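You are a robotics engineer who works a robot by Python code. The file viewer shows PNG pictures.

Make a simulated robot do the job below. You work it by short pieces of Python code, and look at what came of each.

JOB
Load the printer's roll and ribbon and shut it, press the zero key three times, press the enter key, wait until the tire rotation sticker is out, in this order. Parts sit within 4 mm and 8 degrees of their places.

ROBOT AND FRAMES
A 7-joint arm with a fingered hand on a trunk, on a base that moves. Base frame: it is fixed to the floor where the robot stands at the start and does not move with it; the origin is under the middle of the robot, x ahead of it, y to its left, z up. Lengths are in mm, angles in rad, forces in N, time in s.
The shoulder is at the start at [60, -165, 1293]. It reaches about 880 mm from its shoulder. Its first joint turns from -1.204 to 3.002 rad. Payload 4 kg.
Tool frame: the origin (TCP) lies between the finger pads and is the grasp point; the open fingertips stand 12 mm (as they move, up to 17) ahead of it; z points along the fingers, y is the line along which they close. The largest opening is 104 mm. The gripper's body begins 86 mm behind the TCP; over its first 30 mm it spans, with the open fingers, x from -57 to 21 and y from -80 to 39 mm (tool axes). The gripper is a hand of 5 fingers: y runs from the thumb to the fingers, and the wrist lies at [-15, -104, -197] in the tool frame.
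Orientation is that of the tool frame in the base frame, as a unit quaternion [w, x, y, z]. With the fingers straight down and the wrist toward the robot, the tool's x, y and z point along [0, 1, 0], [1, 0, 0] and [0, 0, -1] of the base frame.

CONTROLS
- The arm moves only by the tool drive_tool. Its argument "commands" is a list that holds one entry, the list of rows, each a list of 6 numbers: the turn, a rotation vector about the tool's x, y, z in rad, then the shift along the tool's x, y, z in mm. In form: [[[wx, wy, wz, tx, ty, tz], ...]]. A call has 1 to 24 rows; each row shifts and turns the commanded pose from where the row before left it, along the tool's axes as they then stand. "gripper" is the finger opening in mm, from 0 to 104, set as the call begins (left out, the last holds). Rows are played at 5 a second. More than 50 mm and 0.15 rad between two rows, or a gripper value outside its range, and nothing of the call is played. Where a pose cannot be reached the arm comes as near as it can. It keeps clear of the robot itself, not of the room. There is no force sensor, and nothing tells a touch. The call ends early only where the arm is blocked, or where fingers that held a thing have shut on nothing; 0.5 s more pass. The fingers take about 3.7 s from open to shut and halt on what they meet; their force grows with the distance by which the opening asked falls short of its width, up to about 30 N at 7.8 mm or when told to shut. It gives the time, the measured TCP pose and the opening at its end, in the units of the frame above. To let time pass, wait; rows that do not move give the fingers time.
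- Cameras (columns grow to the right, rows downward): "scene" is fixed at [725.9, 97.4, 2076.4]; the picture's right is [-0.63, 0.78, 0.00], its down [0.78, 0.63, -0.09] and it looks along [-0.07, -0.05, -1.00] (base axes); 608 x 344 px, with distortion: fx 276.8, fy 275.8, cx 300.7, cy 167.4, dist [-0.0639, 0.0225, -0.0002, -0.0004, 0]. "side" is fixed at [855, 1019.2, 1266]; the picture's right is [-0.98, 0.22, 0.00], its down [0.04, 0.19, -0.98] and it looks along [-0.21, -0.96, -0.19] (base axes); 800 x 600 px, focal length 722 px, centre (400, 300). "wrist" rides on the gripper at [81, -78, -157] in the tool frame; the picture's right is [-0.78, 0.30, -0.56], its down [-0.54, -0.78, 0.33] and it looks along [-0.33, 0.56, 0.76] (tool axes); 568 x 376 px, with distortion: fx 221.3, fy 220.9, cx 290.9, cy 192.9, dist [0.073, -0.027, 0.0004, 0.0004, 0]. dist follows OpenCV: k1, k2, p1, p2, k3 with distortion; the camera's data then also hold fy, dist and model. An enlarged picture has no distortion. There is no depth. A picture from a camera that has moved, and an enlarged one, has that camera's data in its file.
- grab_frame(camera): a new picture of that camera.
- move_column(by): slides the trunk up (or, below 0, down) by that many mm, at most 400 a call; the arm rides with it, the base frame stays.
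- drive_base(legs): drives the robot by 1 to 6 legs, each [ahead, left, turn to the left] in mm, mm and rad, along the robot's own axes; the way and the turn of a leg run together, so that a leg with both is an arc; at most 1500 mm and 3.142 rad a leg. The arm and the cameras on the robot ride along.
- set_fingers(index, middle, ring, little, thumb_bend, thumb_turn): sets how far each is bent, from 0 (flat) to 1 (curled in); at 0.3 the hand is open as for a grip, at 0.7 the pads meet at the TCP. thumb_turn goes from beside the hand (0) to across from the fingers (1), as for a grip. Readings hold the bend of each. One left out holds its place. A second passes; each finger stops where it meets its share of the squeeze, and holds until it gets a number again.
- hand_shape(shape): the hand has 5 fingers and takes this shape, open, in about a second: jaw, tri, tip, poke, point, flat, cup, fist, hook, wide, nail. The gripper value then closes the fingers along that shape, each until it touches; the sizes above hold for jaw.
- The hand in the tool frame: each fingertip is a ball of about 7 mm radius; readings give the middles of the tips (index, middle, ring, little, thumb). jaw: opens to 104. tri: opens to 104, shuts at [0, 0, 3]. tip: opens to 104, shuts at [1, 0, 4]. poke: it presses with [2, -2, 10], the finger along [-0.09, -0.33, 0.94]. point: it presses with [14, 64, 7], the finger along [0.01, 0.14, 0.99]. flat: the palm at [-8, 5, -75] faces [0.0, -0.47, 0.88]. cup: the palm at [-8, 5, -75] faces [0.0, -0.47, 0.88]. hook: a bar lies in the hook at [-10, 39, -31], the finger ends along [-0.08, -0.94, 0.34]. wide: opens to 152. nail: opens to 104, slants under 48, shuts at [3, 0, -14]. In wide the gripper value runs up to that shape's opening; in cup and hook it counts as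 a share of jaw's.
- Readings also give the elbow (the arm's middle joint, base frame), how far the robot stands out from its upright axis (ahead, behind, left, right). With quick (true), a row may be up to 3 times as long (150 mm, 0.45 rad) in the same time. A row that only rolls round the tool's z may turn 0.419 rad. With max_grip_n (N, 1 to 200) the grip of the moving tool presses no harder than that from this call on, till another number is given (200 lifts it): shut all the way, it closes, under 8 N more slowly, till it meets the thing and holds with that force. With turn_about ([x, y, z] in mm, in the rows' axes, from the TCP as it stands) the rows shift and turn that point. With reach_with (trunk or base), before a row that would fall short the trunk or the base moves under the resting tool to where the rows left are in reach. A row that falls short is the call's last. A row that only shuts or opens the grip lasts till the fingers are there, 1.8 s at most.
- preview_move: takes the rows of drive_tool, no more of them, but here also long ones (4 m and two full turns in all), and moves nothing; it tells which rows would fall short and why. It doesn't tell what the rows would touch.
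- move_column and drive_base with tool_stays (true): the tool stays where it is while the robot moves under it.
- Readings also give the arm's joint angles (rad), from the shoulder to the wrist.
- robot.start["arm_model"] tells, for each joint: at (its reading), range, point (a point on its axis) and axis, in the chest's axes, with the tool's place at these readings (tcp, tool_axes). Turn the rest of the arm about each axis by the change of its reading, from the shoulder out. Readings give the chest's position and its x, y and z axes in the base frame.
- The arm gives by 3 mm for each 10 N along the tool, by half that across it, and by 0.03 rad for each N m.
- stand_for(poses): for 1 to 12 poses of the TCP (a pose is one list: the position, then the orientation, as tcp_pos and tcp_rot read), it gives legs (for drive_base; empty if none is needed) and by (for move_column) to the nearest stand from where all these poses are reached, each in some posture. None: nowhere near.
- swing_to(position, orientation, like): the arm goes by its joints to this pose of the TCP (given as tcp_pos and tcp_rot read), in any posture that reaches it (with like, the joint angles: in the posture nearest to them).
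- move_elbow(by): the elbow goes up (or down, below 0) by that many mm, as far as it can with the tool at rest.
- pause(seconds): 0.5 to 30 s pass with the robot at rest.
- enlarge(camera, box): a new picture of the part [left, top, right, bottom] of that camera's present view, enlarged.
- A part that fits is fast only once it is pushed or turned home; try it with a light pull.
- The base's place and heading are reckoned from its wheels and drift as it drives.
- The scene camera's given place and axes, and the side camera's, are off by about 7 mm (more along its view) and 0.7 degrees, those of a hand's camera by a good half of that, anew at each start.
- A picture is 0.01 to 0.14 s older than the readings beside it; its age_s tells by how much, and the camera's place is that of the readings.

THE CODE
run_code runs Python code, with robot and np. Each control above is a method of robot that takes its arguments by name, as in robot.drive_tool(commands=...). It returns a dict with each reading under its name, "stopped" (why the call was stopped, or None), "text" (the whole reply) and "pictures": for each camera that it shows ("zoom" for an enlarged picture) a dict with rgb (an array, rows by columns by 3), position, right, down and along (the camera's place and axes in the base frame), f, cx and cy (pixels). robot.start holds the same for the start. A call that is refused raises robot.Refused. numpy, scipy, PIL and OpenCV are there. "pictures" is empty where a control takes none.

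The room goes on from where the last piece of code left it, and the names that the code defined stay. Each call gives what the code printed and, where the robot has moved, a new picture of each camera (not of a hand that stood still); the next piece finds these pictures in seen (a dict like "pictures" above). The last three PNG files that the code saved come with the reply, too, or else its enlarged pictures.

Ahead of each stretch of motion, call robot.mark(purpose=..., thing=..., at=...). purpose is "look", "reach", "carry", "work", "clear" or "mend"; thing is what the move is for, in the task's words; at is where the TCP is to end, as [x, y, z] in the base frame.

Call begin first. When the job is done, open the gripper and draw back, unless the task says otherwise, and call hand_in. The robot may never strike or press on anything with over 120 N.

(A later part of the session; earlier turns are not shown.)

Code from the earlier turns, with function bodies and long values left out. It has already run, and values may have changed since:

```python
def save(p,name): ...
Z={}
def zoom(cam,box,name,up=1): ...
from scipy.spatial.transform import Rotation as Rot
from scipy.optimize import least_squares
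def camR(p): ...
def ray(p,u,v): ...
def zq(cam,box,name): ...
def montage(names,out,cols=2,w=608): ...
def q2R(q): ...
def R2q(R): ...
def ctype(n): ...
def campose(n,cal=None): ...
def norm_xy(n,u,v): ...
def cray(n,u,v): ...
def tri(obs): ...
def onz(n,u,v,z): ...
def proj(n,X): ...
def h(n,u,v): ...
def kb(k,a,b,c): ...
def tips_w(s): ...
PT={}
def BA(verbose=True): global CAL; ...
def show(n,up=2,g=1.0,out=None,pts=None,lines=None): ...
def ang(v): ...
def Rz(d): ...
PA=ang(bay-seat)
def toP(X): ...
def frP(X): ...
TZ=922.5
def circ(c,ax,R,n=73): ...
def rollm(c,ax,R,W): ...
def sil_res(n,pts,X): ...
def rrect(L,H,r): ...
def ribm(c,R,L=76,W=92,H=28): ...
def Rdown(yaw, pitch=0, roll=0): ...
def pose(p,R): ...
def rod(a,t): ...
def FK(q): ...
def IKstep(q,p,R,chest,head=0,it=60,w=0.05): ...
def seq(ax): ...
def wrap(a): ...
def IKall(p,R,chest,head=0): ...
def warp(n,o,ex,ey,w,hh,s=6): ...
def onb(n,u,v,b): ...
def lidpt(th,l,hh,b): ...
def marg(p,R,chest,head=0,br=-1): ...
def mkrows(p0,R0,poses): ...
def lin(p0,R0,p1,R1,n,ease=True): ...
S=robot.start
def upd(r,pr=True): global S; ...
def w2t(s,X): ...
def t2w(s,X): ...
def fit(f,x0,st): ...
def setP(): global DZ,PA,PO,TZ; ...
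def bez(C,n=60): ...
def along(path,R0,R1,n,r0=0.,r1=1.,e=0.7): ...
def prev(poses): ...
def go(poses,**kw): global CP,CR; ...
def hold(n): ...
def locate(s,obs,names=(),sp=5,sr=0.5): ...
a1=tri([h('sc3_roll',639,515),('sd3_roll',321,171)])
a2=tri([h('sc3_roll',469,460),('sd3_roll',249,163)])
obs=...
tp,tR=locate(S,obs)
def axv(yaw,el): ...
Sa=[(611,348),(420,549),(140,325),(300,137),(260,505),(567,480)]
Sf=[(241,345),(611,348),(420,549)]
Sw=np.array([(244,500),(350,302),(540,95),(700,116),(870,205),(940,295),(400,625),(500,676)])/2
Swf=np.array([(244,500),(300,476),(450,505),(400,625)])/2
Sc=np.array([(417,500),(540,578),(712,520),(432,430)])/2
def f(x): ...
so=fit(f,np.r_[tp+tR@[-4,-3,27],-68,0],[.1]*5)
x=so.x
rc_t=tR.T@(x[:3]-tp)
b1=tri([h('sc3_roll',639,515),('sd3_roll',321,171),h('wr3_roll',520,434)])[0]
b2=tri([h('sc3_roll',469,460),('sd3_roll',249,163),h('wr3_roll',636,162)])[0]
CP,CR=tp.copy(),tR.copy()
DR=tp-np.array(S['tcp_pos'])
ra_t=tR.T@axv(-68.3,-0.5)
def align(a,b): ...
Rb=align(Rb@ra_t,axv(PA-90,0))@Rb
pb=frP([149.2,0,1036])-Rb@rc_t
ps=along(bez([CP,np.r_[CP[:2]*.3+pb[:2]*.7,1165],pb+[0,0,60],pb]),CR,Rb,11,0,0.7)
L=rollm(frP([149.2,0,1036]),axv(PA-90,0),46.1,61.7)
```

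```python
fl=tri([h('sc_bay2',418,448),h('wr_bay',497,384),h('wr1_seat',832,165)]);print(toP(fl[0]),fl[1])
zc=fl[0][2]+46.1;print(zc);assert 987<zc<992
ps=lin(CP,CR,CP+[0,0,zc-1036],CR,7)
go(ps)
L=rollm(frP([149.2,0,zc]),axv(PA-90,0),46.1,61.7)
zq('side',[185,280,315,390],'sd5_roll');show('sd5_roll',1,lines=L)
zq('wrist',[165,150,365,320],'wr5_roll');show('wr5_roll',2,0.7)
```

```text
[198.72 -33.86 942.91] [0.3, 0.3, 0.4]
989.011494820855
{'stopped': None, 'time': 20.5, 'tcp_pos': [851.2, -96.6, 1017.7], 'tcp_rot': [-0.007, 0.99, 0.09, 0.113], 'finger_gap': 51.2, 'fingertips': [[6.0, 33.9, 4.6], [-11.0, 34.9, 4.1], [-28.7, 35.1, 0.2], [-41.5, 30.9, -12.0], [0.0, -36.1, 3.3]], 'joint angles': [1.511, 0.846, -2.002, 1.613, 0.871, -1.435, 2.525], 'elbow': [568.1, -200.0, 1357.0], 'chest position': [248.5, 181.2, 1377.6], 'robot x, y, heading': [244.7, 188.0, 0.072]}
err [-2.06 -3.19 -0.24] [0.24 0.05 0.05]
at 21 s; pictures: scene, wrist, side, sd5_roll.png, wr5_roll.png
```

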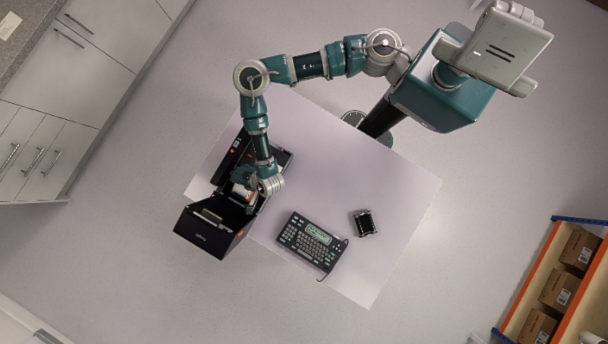

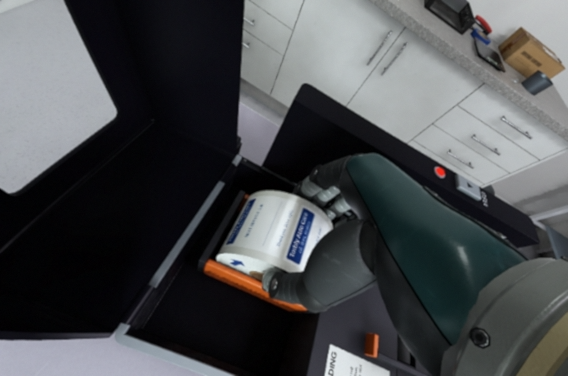

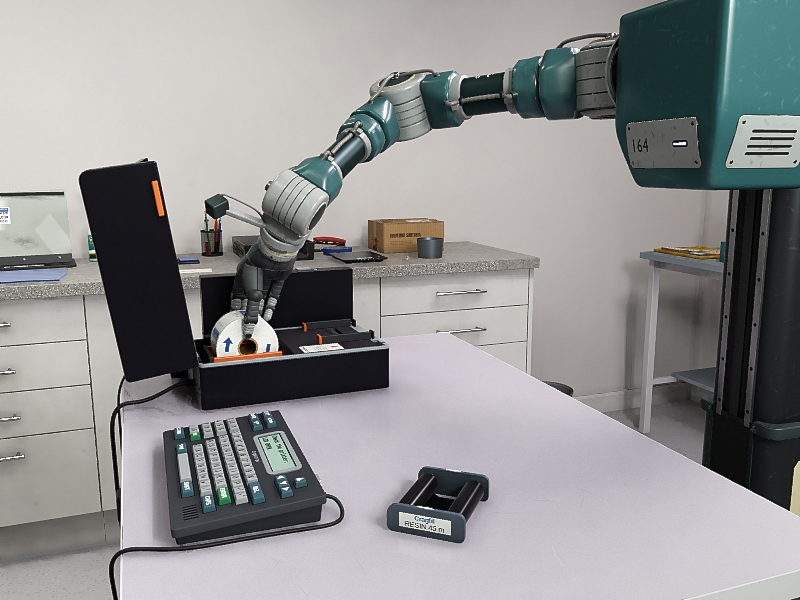

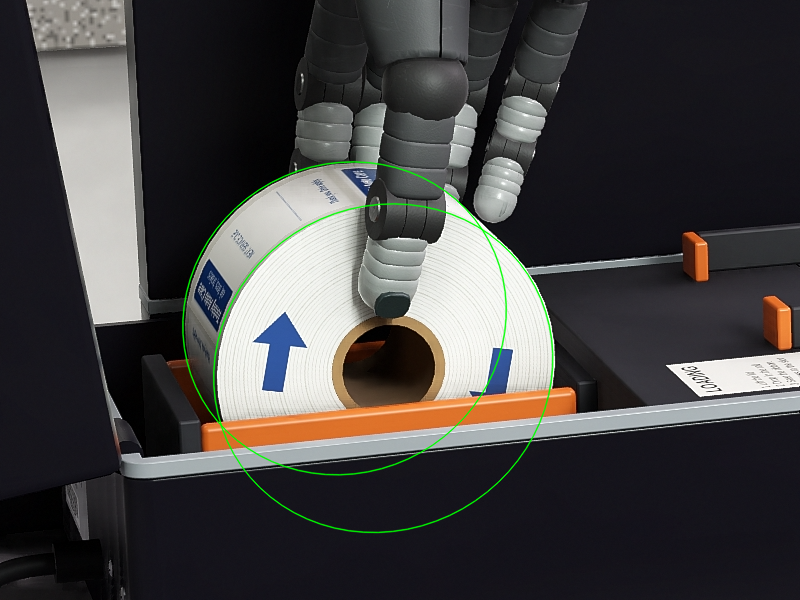

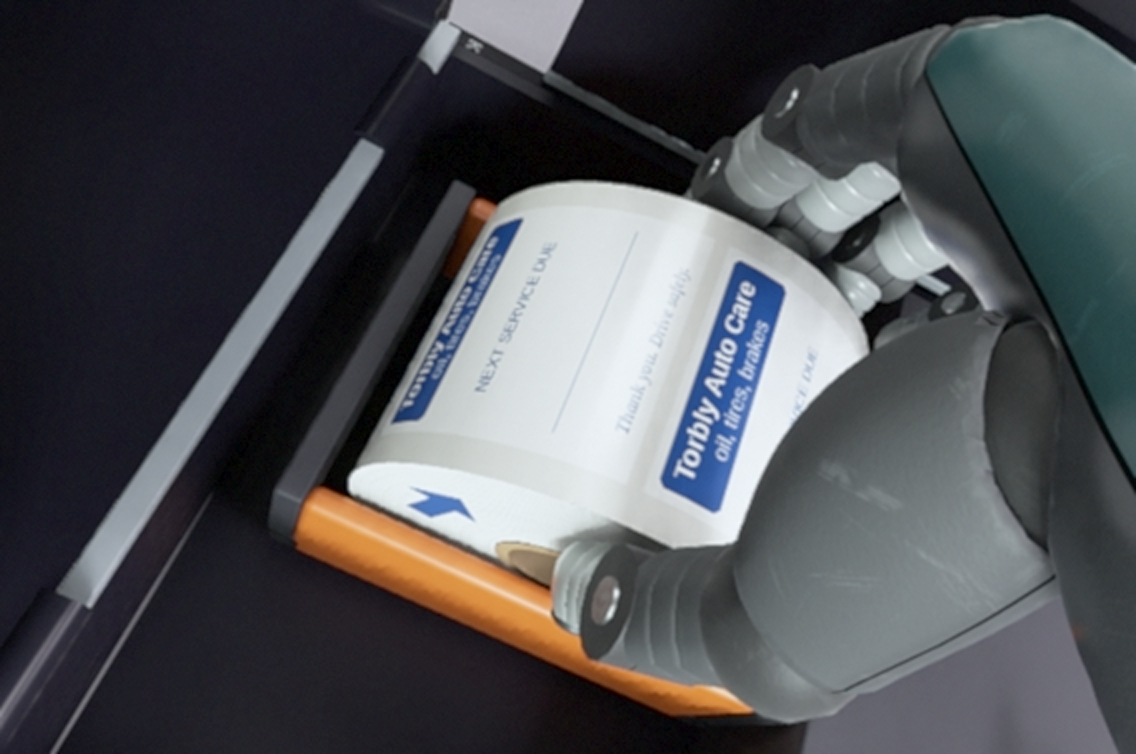

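```python
robot.mark(purpose='clear',thing='roll',at=(CP+[0,0,60]).tolist())
go(hold(1),gripper=76)
zq('side',[185,280,315,390],'sd5_roll2');show('sd5_roll2',1,lines=L)
RA=ang(PT['ribA2']+PT['ribT2']-PT['ribA1']-PT['ribT1'])-90
RC=np.mean([PT[k] for k in ['ribA1','ribA2','ribT1','ribT2']],0);RC[2]=TZ+14;print(RC,RA)
toR=lambda X:(np.array(X)-RC)@Rz(RA)
print([toR(onz(*h('sc_rib2',*p),TZ+15)) for p in [(418,248),(522,572),(614,548),(728,158),(831,482),(738,500)]])
def ony(n,u,v,y):
    o,d=cray(n,u,v);o=toR(o);d=d@Rz(RA);return o+d*(y-o[1])/d[1]
print([ony(*h('sd_rib',*p),-37) for p in [(650,264),(774,390),(1175,347),(1303,470)]])
def ribm(c,R,L=75,W=92,H=28,sx=24,sz=1,sr=10):
    q=rrect(L,H,7);t=np.linspace(0,2*np.pi,37)
    return [np.c_[q[:,0],np.full(len(q),y),q[:,1]]@R.T+c for y in (-W/2,-W/2+4,W/2-4,W/2)]+[np.c_[a*sx+sr*np.cos(t),np.full(37,y),sz+sr*np.sin(t)]@R.T+c for a in (-1,1) for y in (-37,37)]
show('sd_rib',1,0.8,lines=ribm(RC,Rz(RA)))
```

```text
{'stopped': None, 'time': 22.0, 'tcp_pos': [851.2, -96.7, 1017.5], 'tcp_rot': [-0.007, 0.989, 0.09, 0.113], 'finger_gap': 78.9, 'fingertips': [[5.7, 44.4, 4.4], [-10.8, 45.7, 4.2], [-28.1, 44.7, -0.4], [-41.5, 46.0, -14.0], [-0.4, -46.8, 3.3]], 'joint angles': [1.51, 0.846, -2.002, 1.609, 0.869, -1.433, 2.524], 'elbow': [568.1, -200.0, 1357.0], 'chest position': [248.1, 181.8, 1378.6], 'robot x, y, heading': [244.6, 188.0, 0.072]}
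err [-2.06 -3.29 -0.44] [0.24 0.04 0.06]
[673.28 377.74 934.38] -33.48027119028856
[array([ 35.2 , -36.21,   1.  ]), array([35.15, 35.51,  1.  ]), array([14.77, 36.44,  1.  ]), array([-34.51, -34.93,   1.  ]), array([-33.97,  36.78,   1.  ]), array([-13.76,  34.58,   1.  ])]
[array([ 26.34, -37.  ,  10.34]), array([ 14.48, -37.  ,   0.12]), array([-22.63, -37.  ,  10.34]), array([-34.42, -37.  ,   0.71])]
at 22 s; pictures: scene, wrist, side, sd5_roll2.png, sd_rib.png
```

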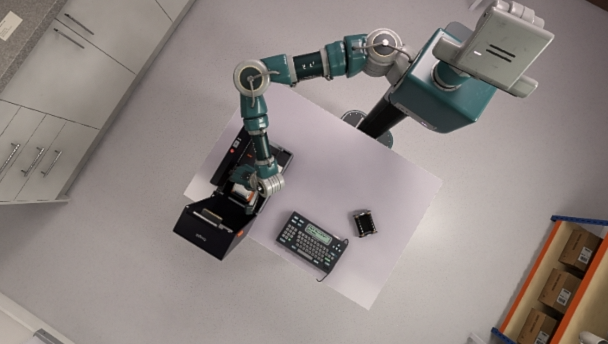

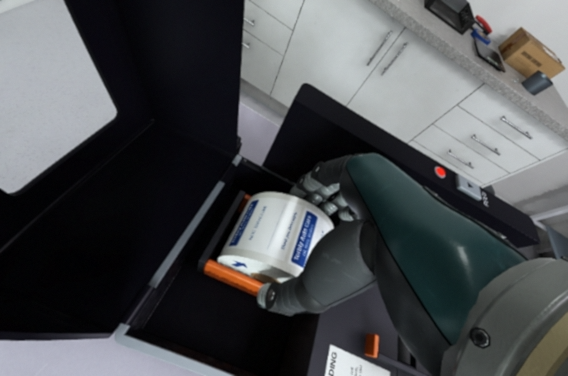

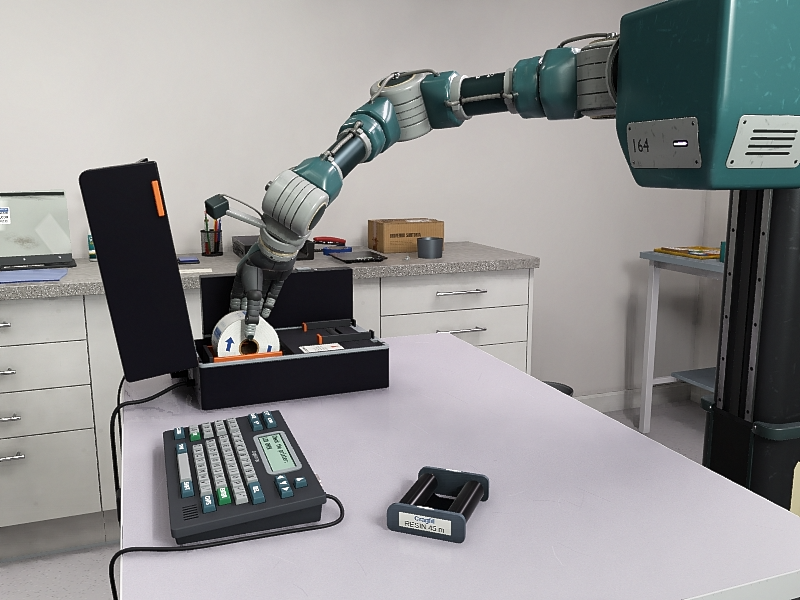

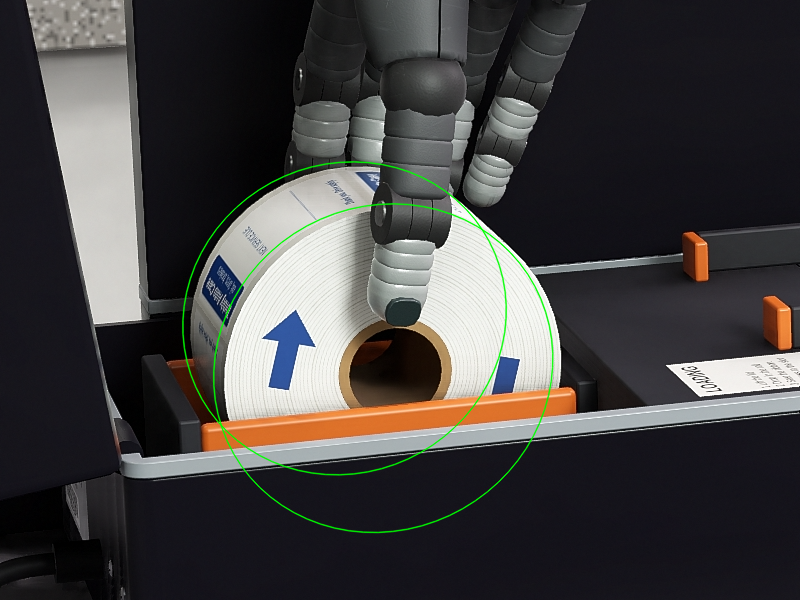

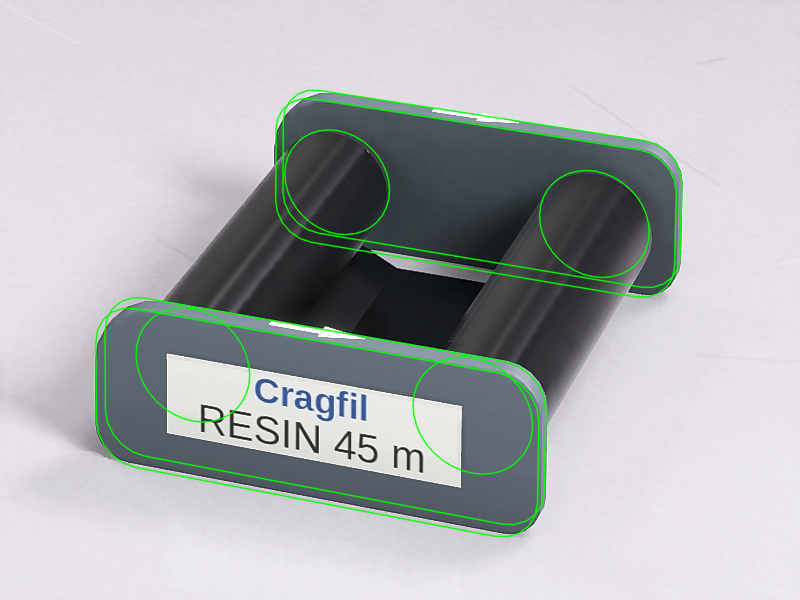

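```python
RC=RC+Rz(RA)@[0.3,0,0]
Rr=Rdown(RA);pr=RC+Rr[:,0]*11;pr[2]=TZ+16.5
ppre=pr+[0,0,42]
path=np.vstack([CP,bez([CP+[0,0,35],CP+[0,0,95],CP+[-40,120,90],ppre+[10,-30,110],ppre])])
ps=along(path,CR,Rr,20,0.1,0.7,e=0.75)
for p,R in ps[:7]: print(toP(p),toP(p+R@[87,-88,-170]))
print([round(marg(p,R,[247,183,1378],4)[0],2) for p,R in ps])
robot.mark(purpose='reach',thing='ribbon',at=(pr-DR).tolist())
if prev(ps): go(ps,gripper=86)
```

```text
[ 147.74   -2.47 1028.66] [ 192.97   88.19 1212.91]
[ 147.74   -2.47 1045.43] [ 192.97   88.19 1229.68]
[ 147.2     0.86 1067.02] [ 192.43   91.52 1251.27]
[ 143.8    21.07 1083.57] [ 187.44  114.12 1267.01]
[ 138.69   50.35 1091.68] [ 179.19  147.64 1273.63]
[ 132.73   83.85 1095.36] [ 169.36  185.56 1275.71]
[ 126.17  120.18 1096.35] [ 158.24  226.29 1275.02]
[np.float64(0.52), np.float64(0.5), np.float64(0.51), np.float64(0.47), np.float64(0.48), np.float64(0.44), np.float64(0.46), np.float64(0.42), np.float64(0.44), np.float64(0.45), np.float64(0.43), np.float64(0.47), np.float64(0.45), np.float64(0.45), np.float64(0.38), np.float64(0.33), np.float64(0.27), np.float64(0.25), np.float64(0.22), np.float64(0.22)]
max step 41.0 0.095
every row is in reach
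fingertips at the last pose, as now bent (base frame): [[721.0, 364.0, 975.0], [711.0, 350.0, 975.0], [702.0, 336.0, 979.0], [695.0, 324.0, 993.0], [641.0, 410.0, 976.0]]
{'stopped': None, 'time': 27.0, 'tcp_pos': [680.8, 384.0, 977.9], 'tcp_rot': [0.0, 0.882, 0.471, 0.001], 'finger_gap': 87.8, 'fingertips': [[6.3, 49.6, 4.3], [-10.9, 49.5, 4.0], [-27.9, 49.6, 0.1], [-43.2, 49.4, -15.0], [-0.1, -50.1, 3.2]], 'joint angles': [1.162, -0.157, -1.784, 1.428, 0.709, -1.827, 2.311], 'elbow': [613.4, 117.6, 1244.5], 'chest position': [247.8, 185.3, 1380.0], 'robot x, y, heading': [244.6, 188.0, 0.072]}
err [ 1.2  -2.75 -0.98] [ 0.05 -0.1  -0.31]
at 27 s; pictures: scene, wrist, side
```

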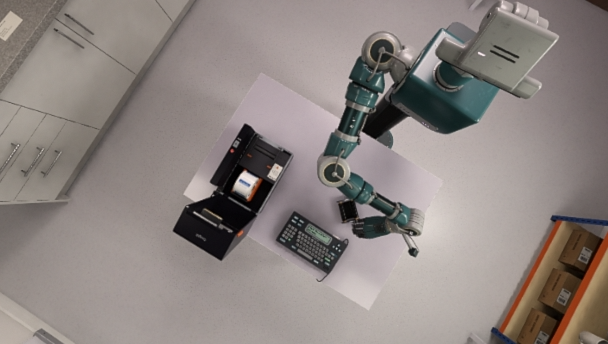

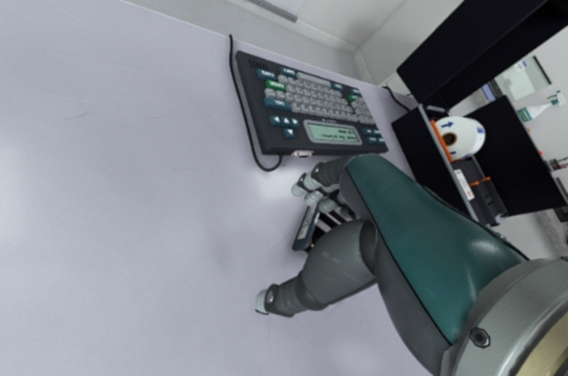

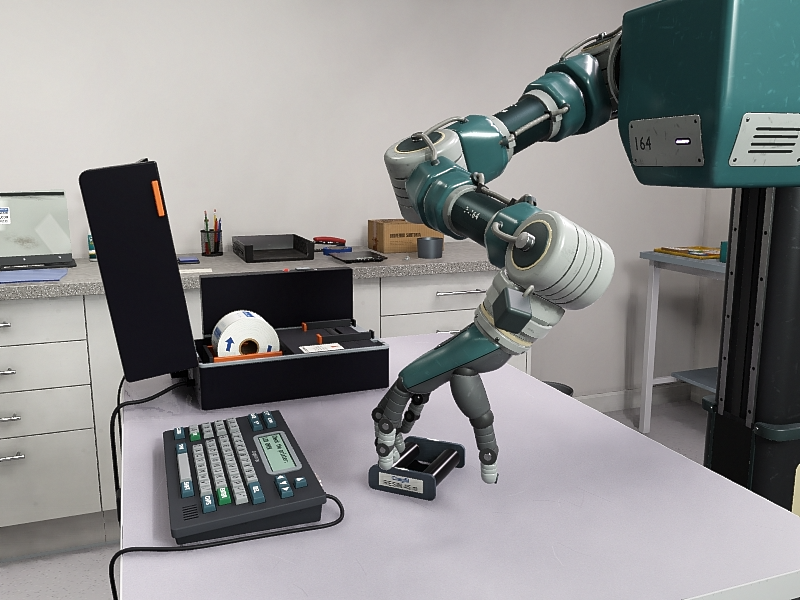

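```python
S6r=S
zq('scene',[322,190,382,230],'sc6_rib');show('sc6_rib',2,0.7,lines=ribm(RC,Rz(RA))[:4],pts=[PT[k] for k in ('kup','kright')])
zq('side',[355,400,515,520],'sd6_rib');show('sd6_rib',2,0.8,pts=tips_w(S))
zq('scene',[165,115,365,285],'sc6_all');show('sc6_all',2,0.7,pts=[PT[k] for k in PT])
```

```text
at 27 s; pictures: sc6_rib.png, sd6_rib.png, sc6_all.png
```

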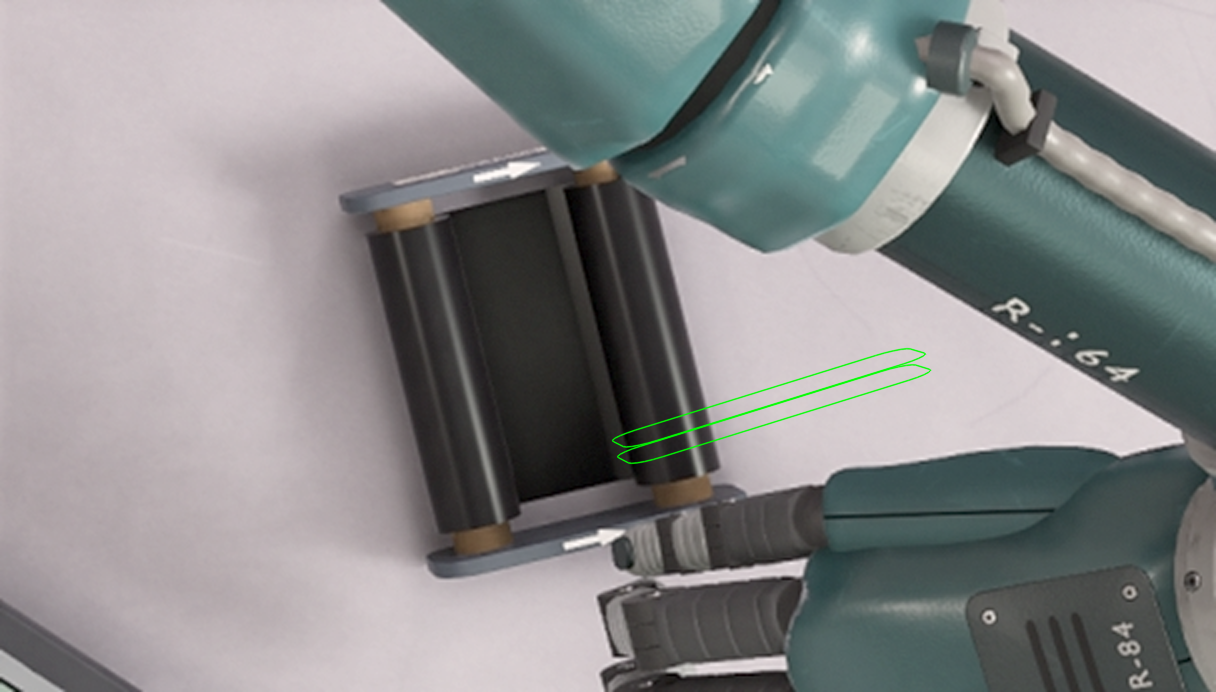

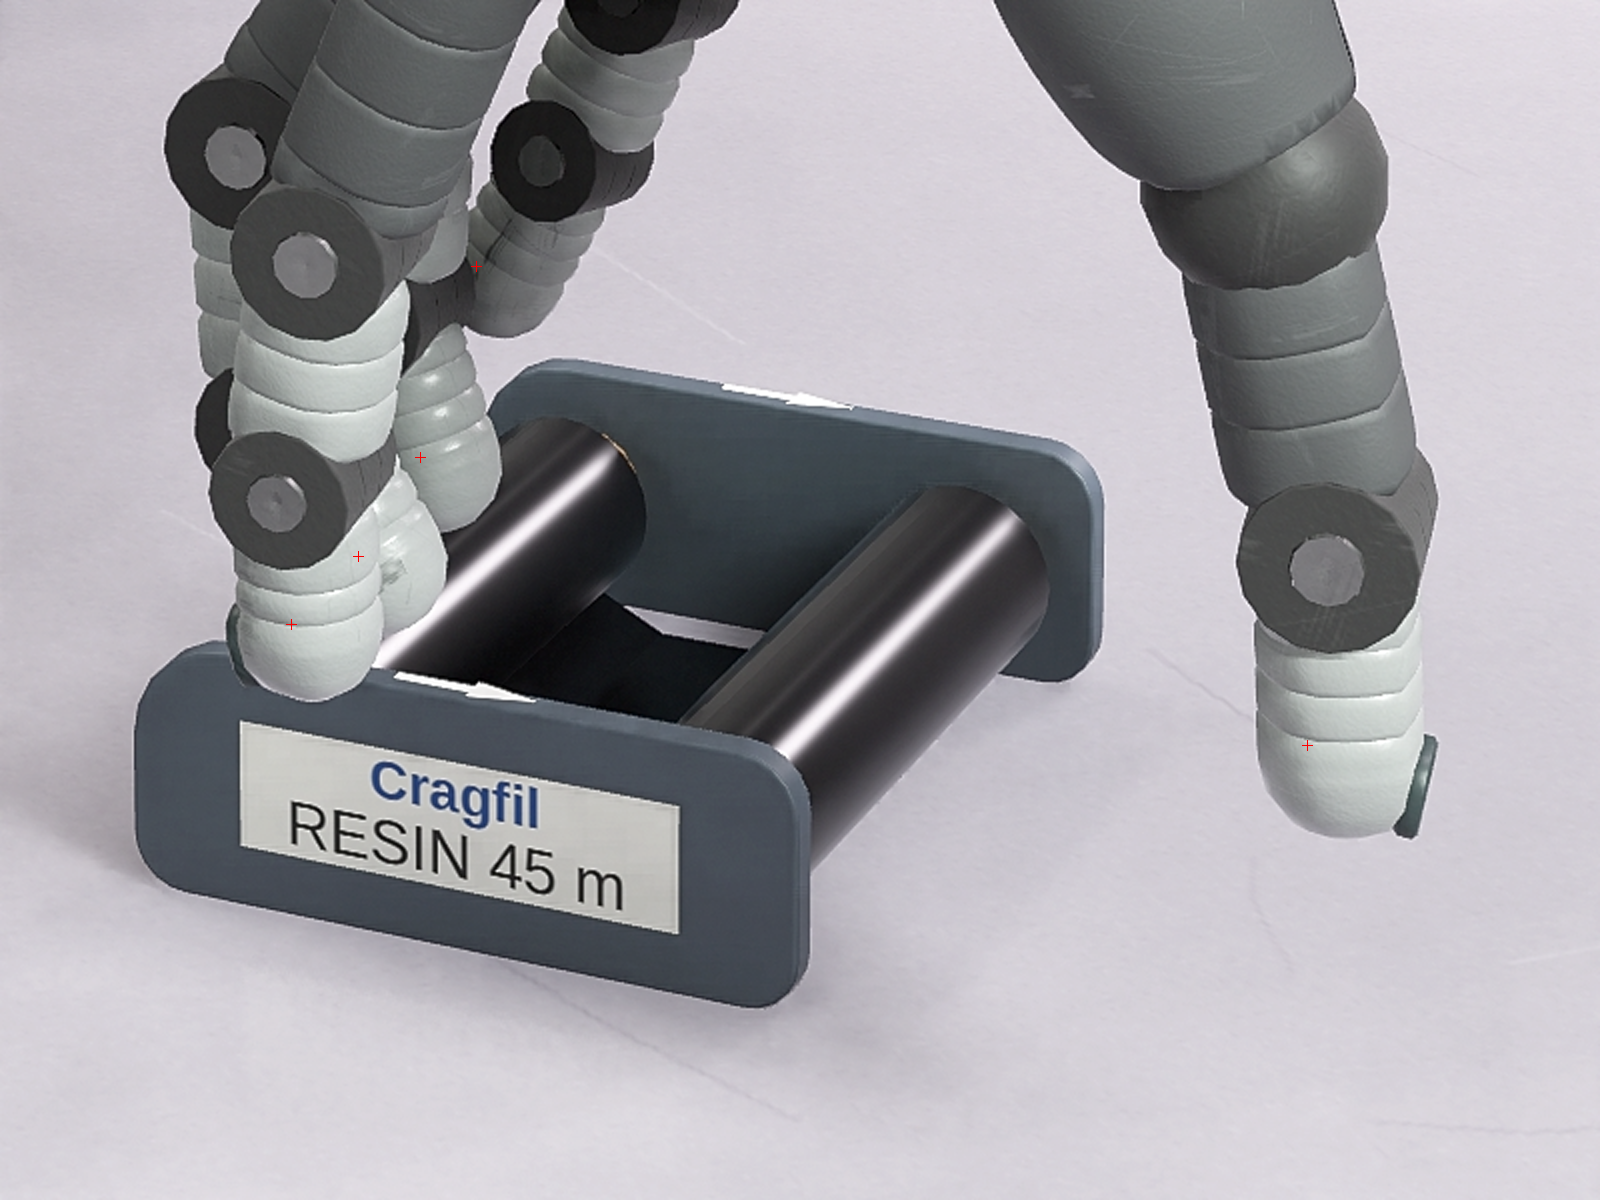

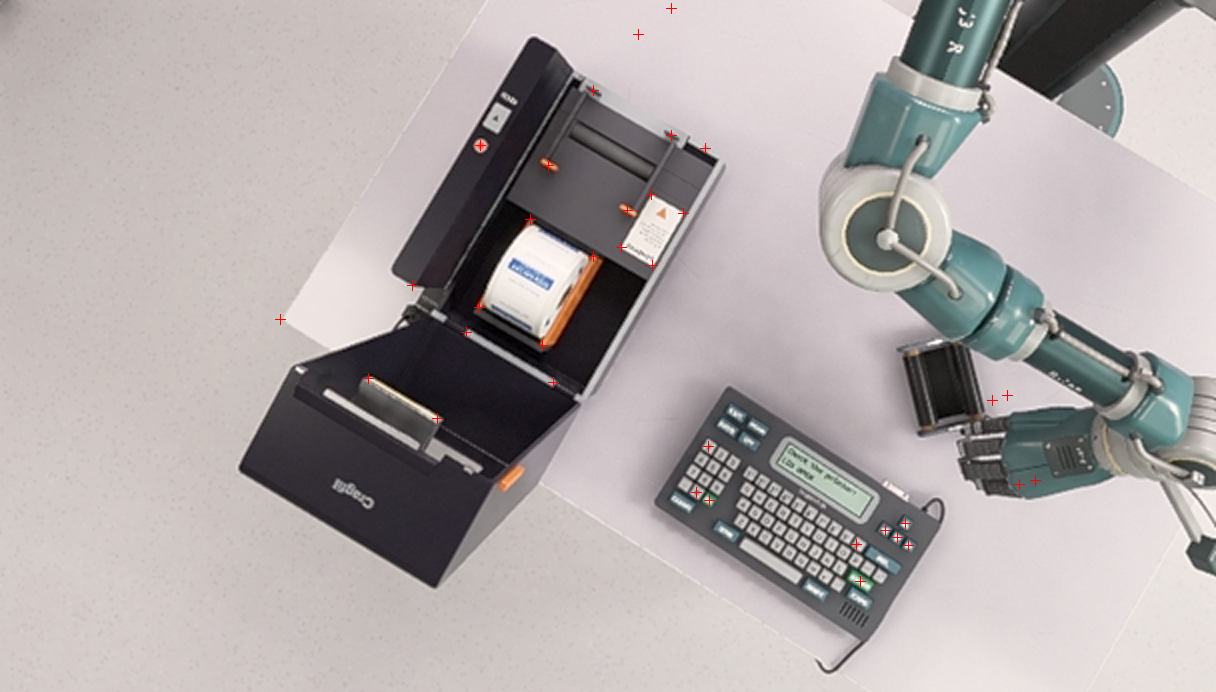

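```python
RP={'A1':[h('sc6_rib',540,166),h('sd6_rib',853,407)],'T1':[h('sc6_rib',474,178),h('sd6_rib',722,386)],'A2':[h('sc6_rib',628,534),h('sd6_rib',537,700)],'T2':[h('sc6_rib',563,546),h('sd6_rib',396,676)]}
RX={k:tri(v) for k,v in RP.items()};print(RX);RX={k:v[0] for k,v in RX.items()}
RA=ang(RX['A2']+RX['T2']-RX['A1']-RX['T1'])-90;RC=np.mean(list(RX.values()),0);RC[2]=TZ+14;print(RC,RA)
zq('wrist',[235,50,395,160],'wr6_kb');show('wr6_kb',2,pts=[PT[k] for k in ('n0','r0','ok','enter','kup','kright','kleft','kdown','n1')])
zq('wrist',[245,175,365,260],'wr6_rib');show('wr6_rib',2,0.7,pts=list(RX.values()))
show('sc6_rib',2,0.7,lines=ribm(RC,Rz(RA),sz=0,sx=24.5))
```

```text
{'A1': (array([640.71, 260.97, 949.23]), [0.2, 0.2]), 'T1': (array([653.1 , 250.67, 948.88]), [0.1, 0.1]), 'A2': (array([694.36, 330.64, 949.25]), [0.6, 0.6]), 'T2': (array([706.63, 320.61, 948.78]), [0.2, 0.2])}
[673.7  290.72 934.38] -37.5157407177333
at 27 s; pictures: wr6_kb.png, wr6_rib.png, sc6_rib.png
```

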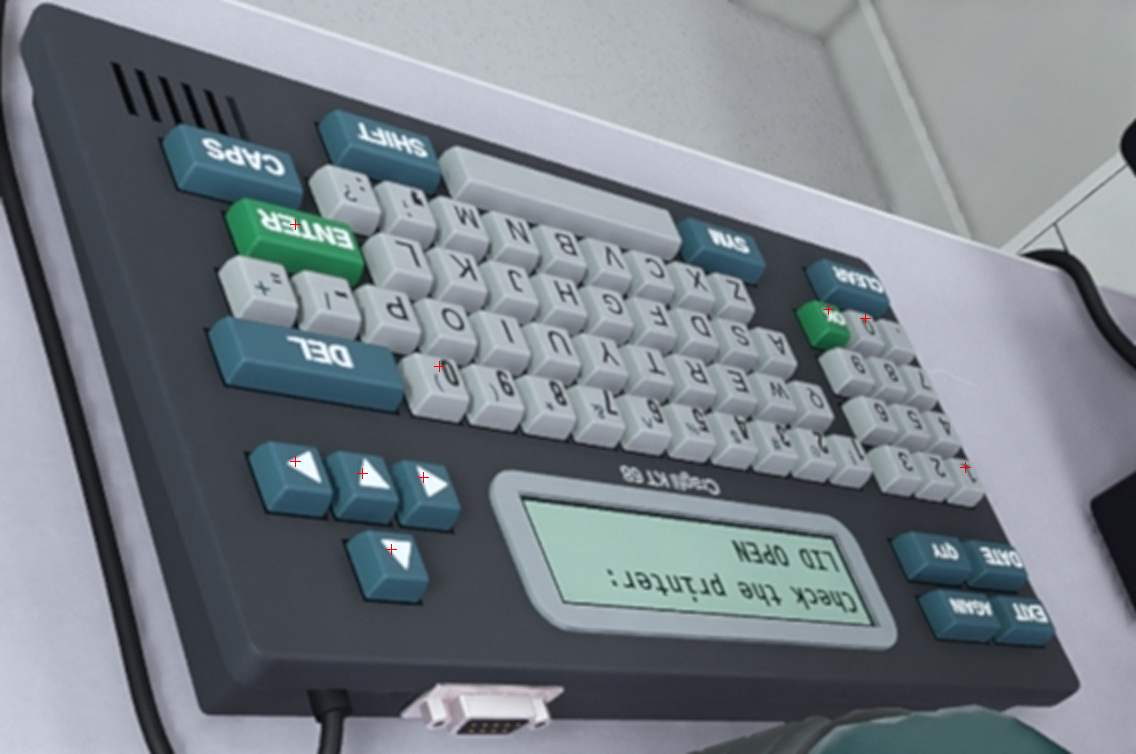

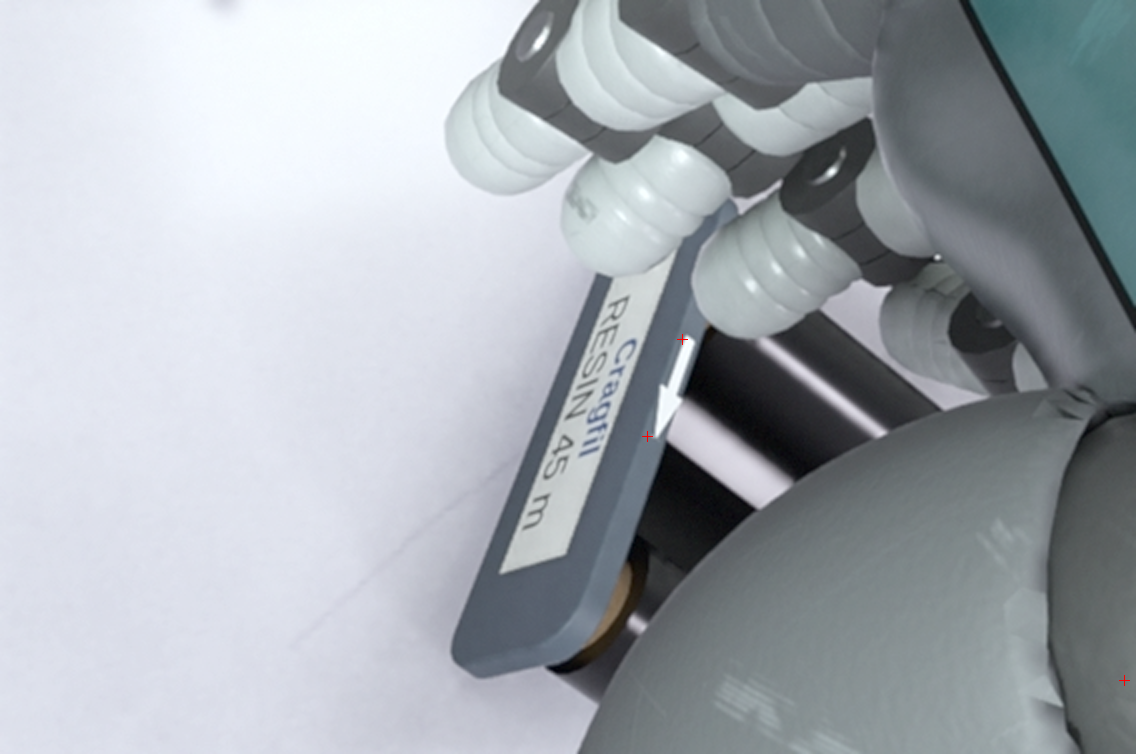

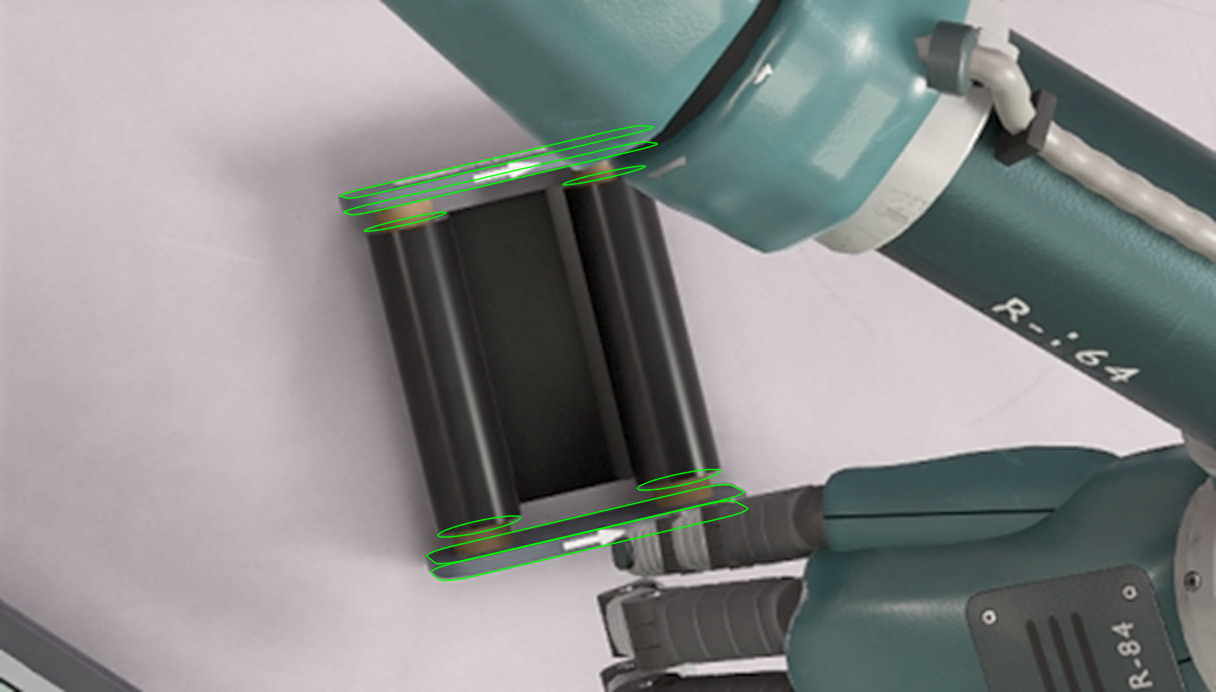

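```python
obs=[(h('wr6_kb',*p),PT[k]) for k,p in {'n0':(868,327),'r0':(450,373),'ok':(832,317),'enter':(304,229),'kup':(400,552),'kright':(306,467),'kleft':(431,483),'kdown':(372,477),'n1':(969,473)}.items()]+[(h('wr6_rib',656,438),RX['A2']),(h('wr6_rib',689,337),RX['T2'])]
tp,tR=locate(S,obs);print(tp,CP,np.degrees(Rot.from_matrix(tR@CR.T).as_rotvec()))
print(proj('sd6_rib',tp+np.array(S['fingertips'])@tR.T)*2)
CP,CR=tp.copy(),tR.copy();DR=tp-np.array(S['tcp_pos'])
Rr=Rdown(RA);pr=RC+Rr[:,0]*11+Rr[:,1]*1.0;pr[2]=TZ+16.5
ppre=pr+[0,0,32]
ps=along(bez([CP,ppre+[0,25,14],ppre+[0,0,12],ppre]),CR,Rr,6,0,0.8)
robot.mark(purpose='reach',thing='ribbon',at=(pr-DR).tolist())
if prev(ps): go(ps)
zq('side',[345,385,505,505],'sd7_rib');show('sd7_rib',1,0.8,pts=CP+np.array(S['fingertips'])@CR.T,lines=ribm(RC,Rz(RA))[:4])
zq('wrist',[215,160,385,325],'wr7_rib');show('wr7_rib',2,0.7,pts=list(RX.values()))
```

```text
true-read [-0.34  1.9   0.44 -0.12 -0.07  0.22] res [0.3  0.57 0.11 0.37 0.15 0.23 0.18 0.18 0.35 0.3  0.41]
[680.46 385.9  978.34] [679.6  386.75 978.88] [-0.06 -0.17 -0.09]
[[ 298.13  627.45]
 [ 364.78  558.65]
 [ 426.06  459.65]
 [ 482.02  267.46]
 [1318.72  749.29]]
max step 20.1 0.019
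every row is in reach
fingertips at the last pose, as now bent (base frame): [[724.0, 271.0, 965.0], [713.0, 258.0, 965.0], [703.0, 244.0, 969.0], [694.0, 234.0, 984.0], [640.0, 328.0, 966.0]]
{'stopped': None, 'time': 29.2, 'tcp_pos': [679.1, 295.1, 968.8], 'tcp_rot': [-0.004, 0.897, 0.441, -0.001], 'finger_gap': 87.8, 'fingertips': [[6.3, 49.6, 4.3], [-10.9, 49.5, 4.0], [-27.9, 49.6, 0.1], [-43.2, 49.4, -15.0], [-0.1, -50.1, 3.2]], 'joint angles': [1.131, 0.089, -1.77, 1.674, 0.663, -1.873, 2.368], 'elbow': [617.1, 34.3, 1232.8], 'chest position': [246.5, 184.5, 1381.3], 'robot x, y, heading': [244.6, 188.0, 0.072]}
err [-2.09 -3.74 -0.08] [ 0.36  0.31 -0.12]
at 29 s; pictures: scene, wrist, side, sd7_rib.png, wr7_rib.png
```

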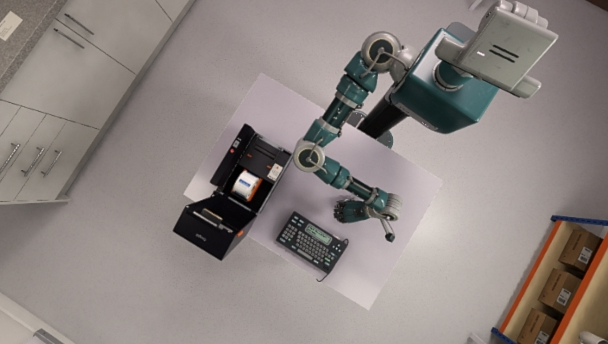

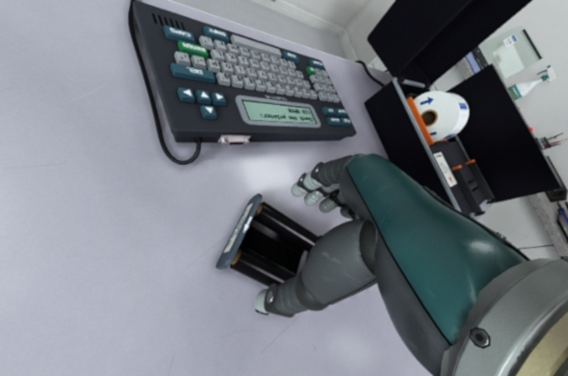

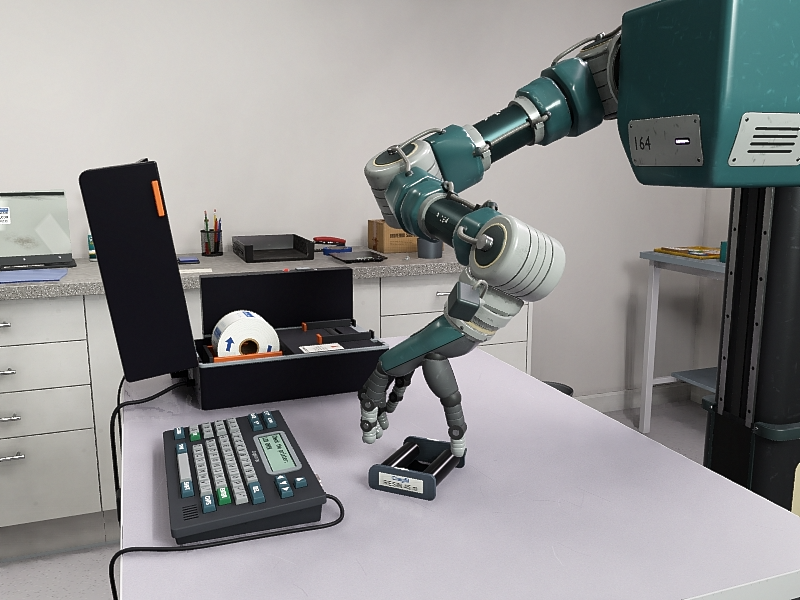

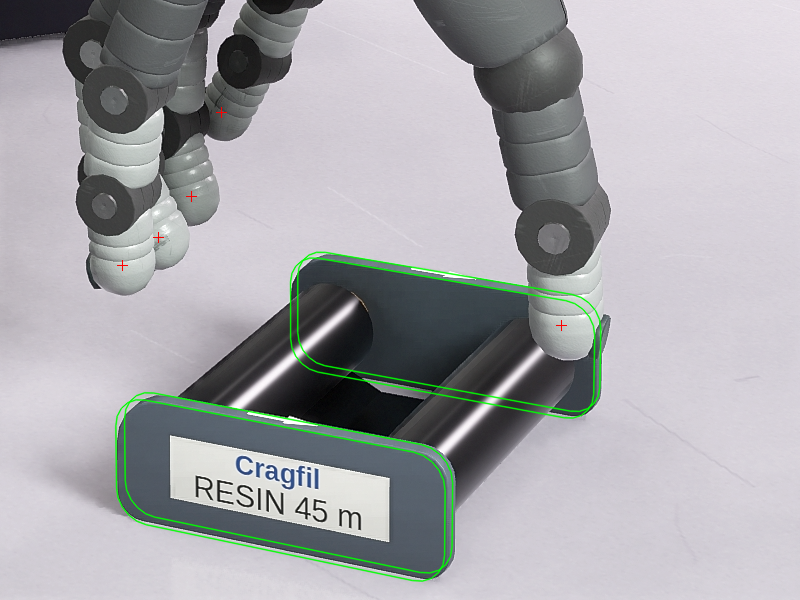

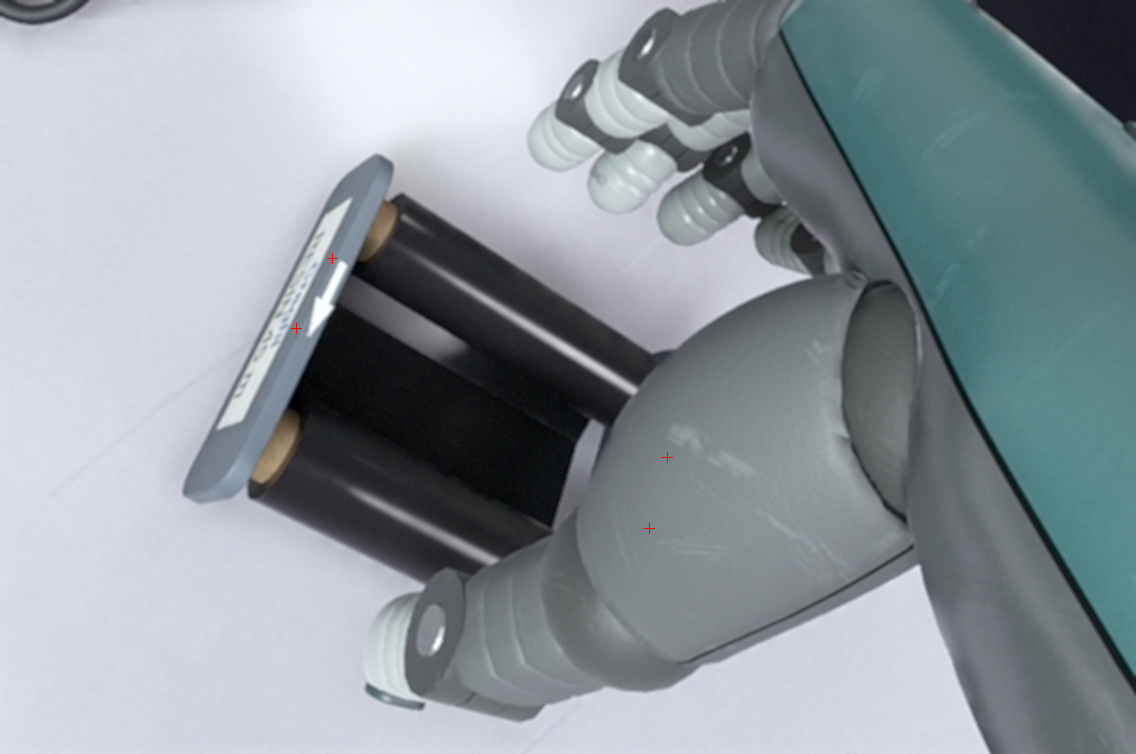

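```python
go(lin(CP,CR,pr-[0,0,0.5],CR,5))
go(hold(1),gripper=56,max_grip_n=13)
zq('side',[345,400,505,520],'sd8_rib');show('sd8_rib',2,0.8,lines=ribm(RC,Rz(RA))[:4])
zq('wrist',[190,140,385,325],'wr8_rib');show('wr8_rib',2,0.7)
```

```text
{'stopped': None, 'time': 30.8, 'tcp_pos': [680.6, 296.5, 935.7], 'tcp_rot': [-0.003, 0.897, 0.441, -0.002], 'finger_gap': 87.8, 'fingertips': [[6.3, 49.6, 4.3], [-10.9, 49.5, 4.0], [-27.9, 49.6, 0.1], [-43.2, 49.4, -15.0], [-0.1, -50.1, 3.2]], 'joint angles': [1.079, 0.073, -1.803, 1.599, 0.613, -1.813, 2.365], 'elbow': [611.3, 38.1, 1216.6], 'chest position': [246.5, 184.6, 1381.3], 'robot x, y, heading': [244.7, 188.0, 0.072]}
err [-0.59 -2.34 -0.68] [ 0.21  0.36 -0.12]
{'stopped': None, 'time': 32.1, 'tcp_pos': [680.7, 296.3, 935.5], 'tcp_rot': [-0.003, 0.898, 0.441, -0.002], 'finger_gap': 62.2, 'fingertips': [[5.3, 38.7, 3.4], [-10.7, 36.6, 4.8], [-28.4, 35.8, -0.4], [-43.0, 35.2, -13.0], [0.8, -40.3, 3.5]], 'joint angles': [1.079, 0.075, -1.803, 1.599, 0.613, -1.813, 2.365], 'elbow': [611.3, 38.1, 1216.6], 'chest position': [246.6, 184.6, 1381.3], 'robot x, y, heading': [244.6, 188.0, 0.072]}
err [-0.49 -2.54 -0.88] [ 0.21  0.36 -0.17]
at 32 s; pictures: scene, wrist, side, sd8_rib.png, wr8_rib.png
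```

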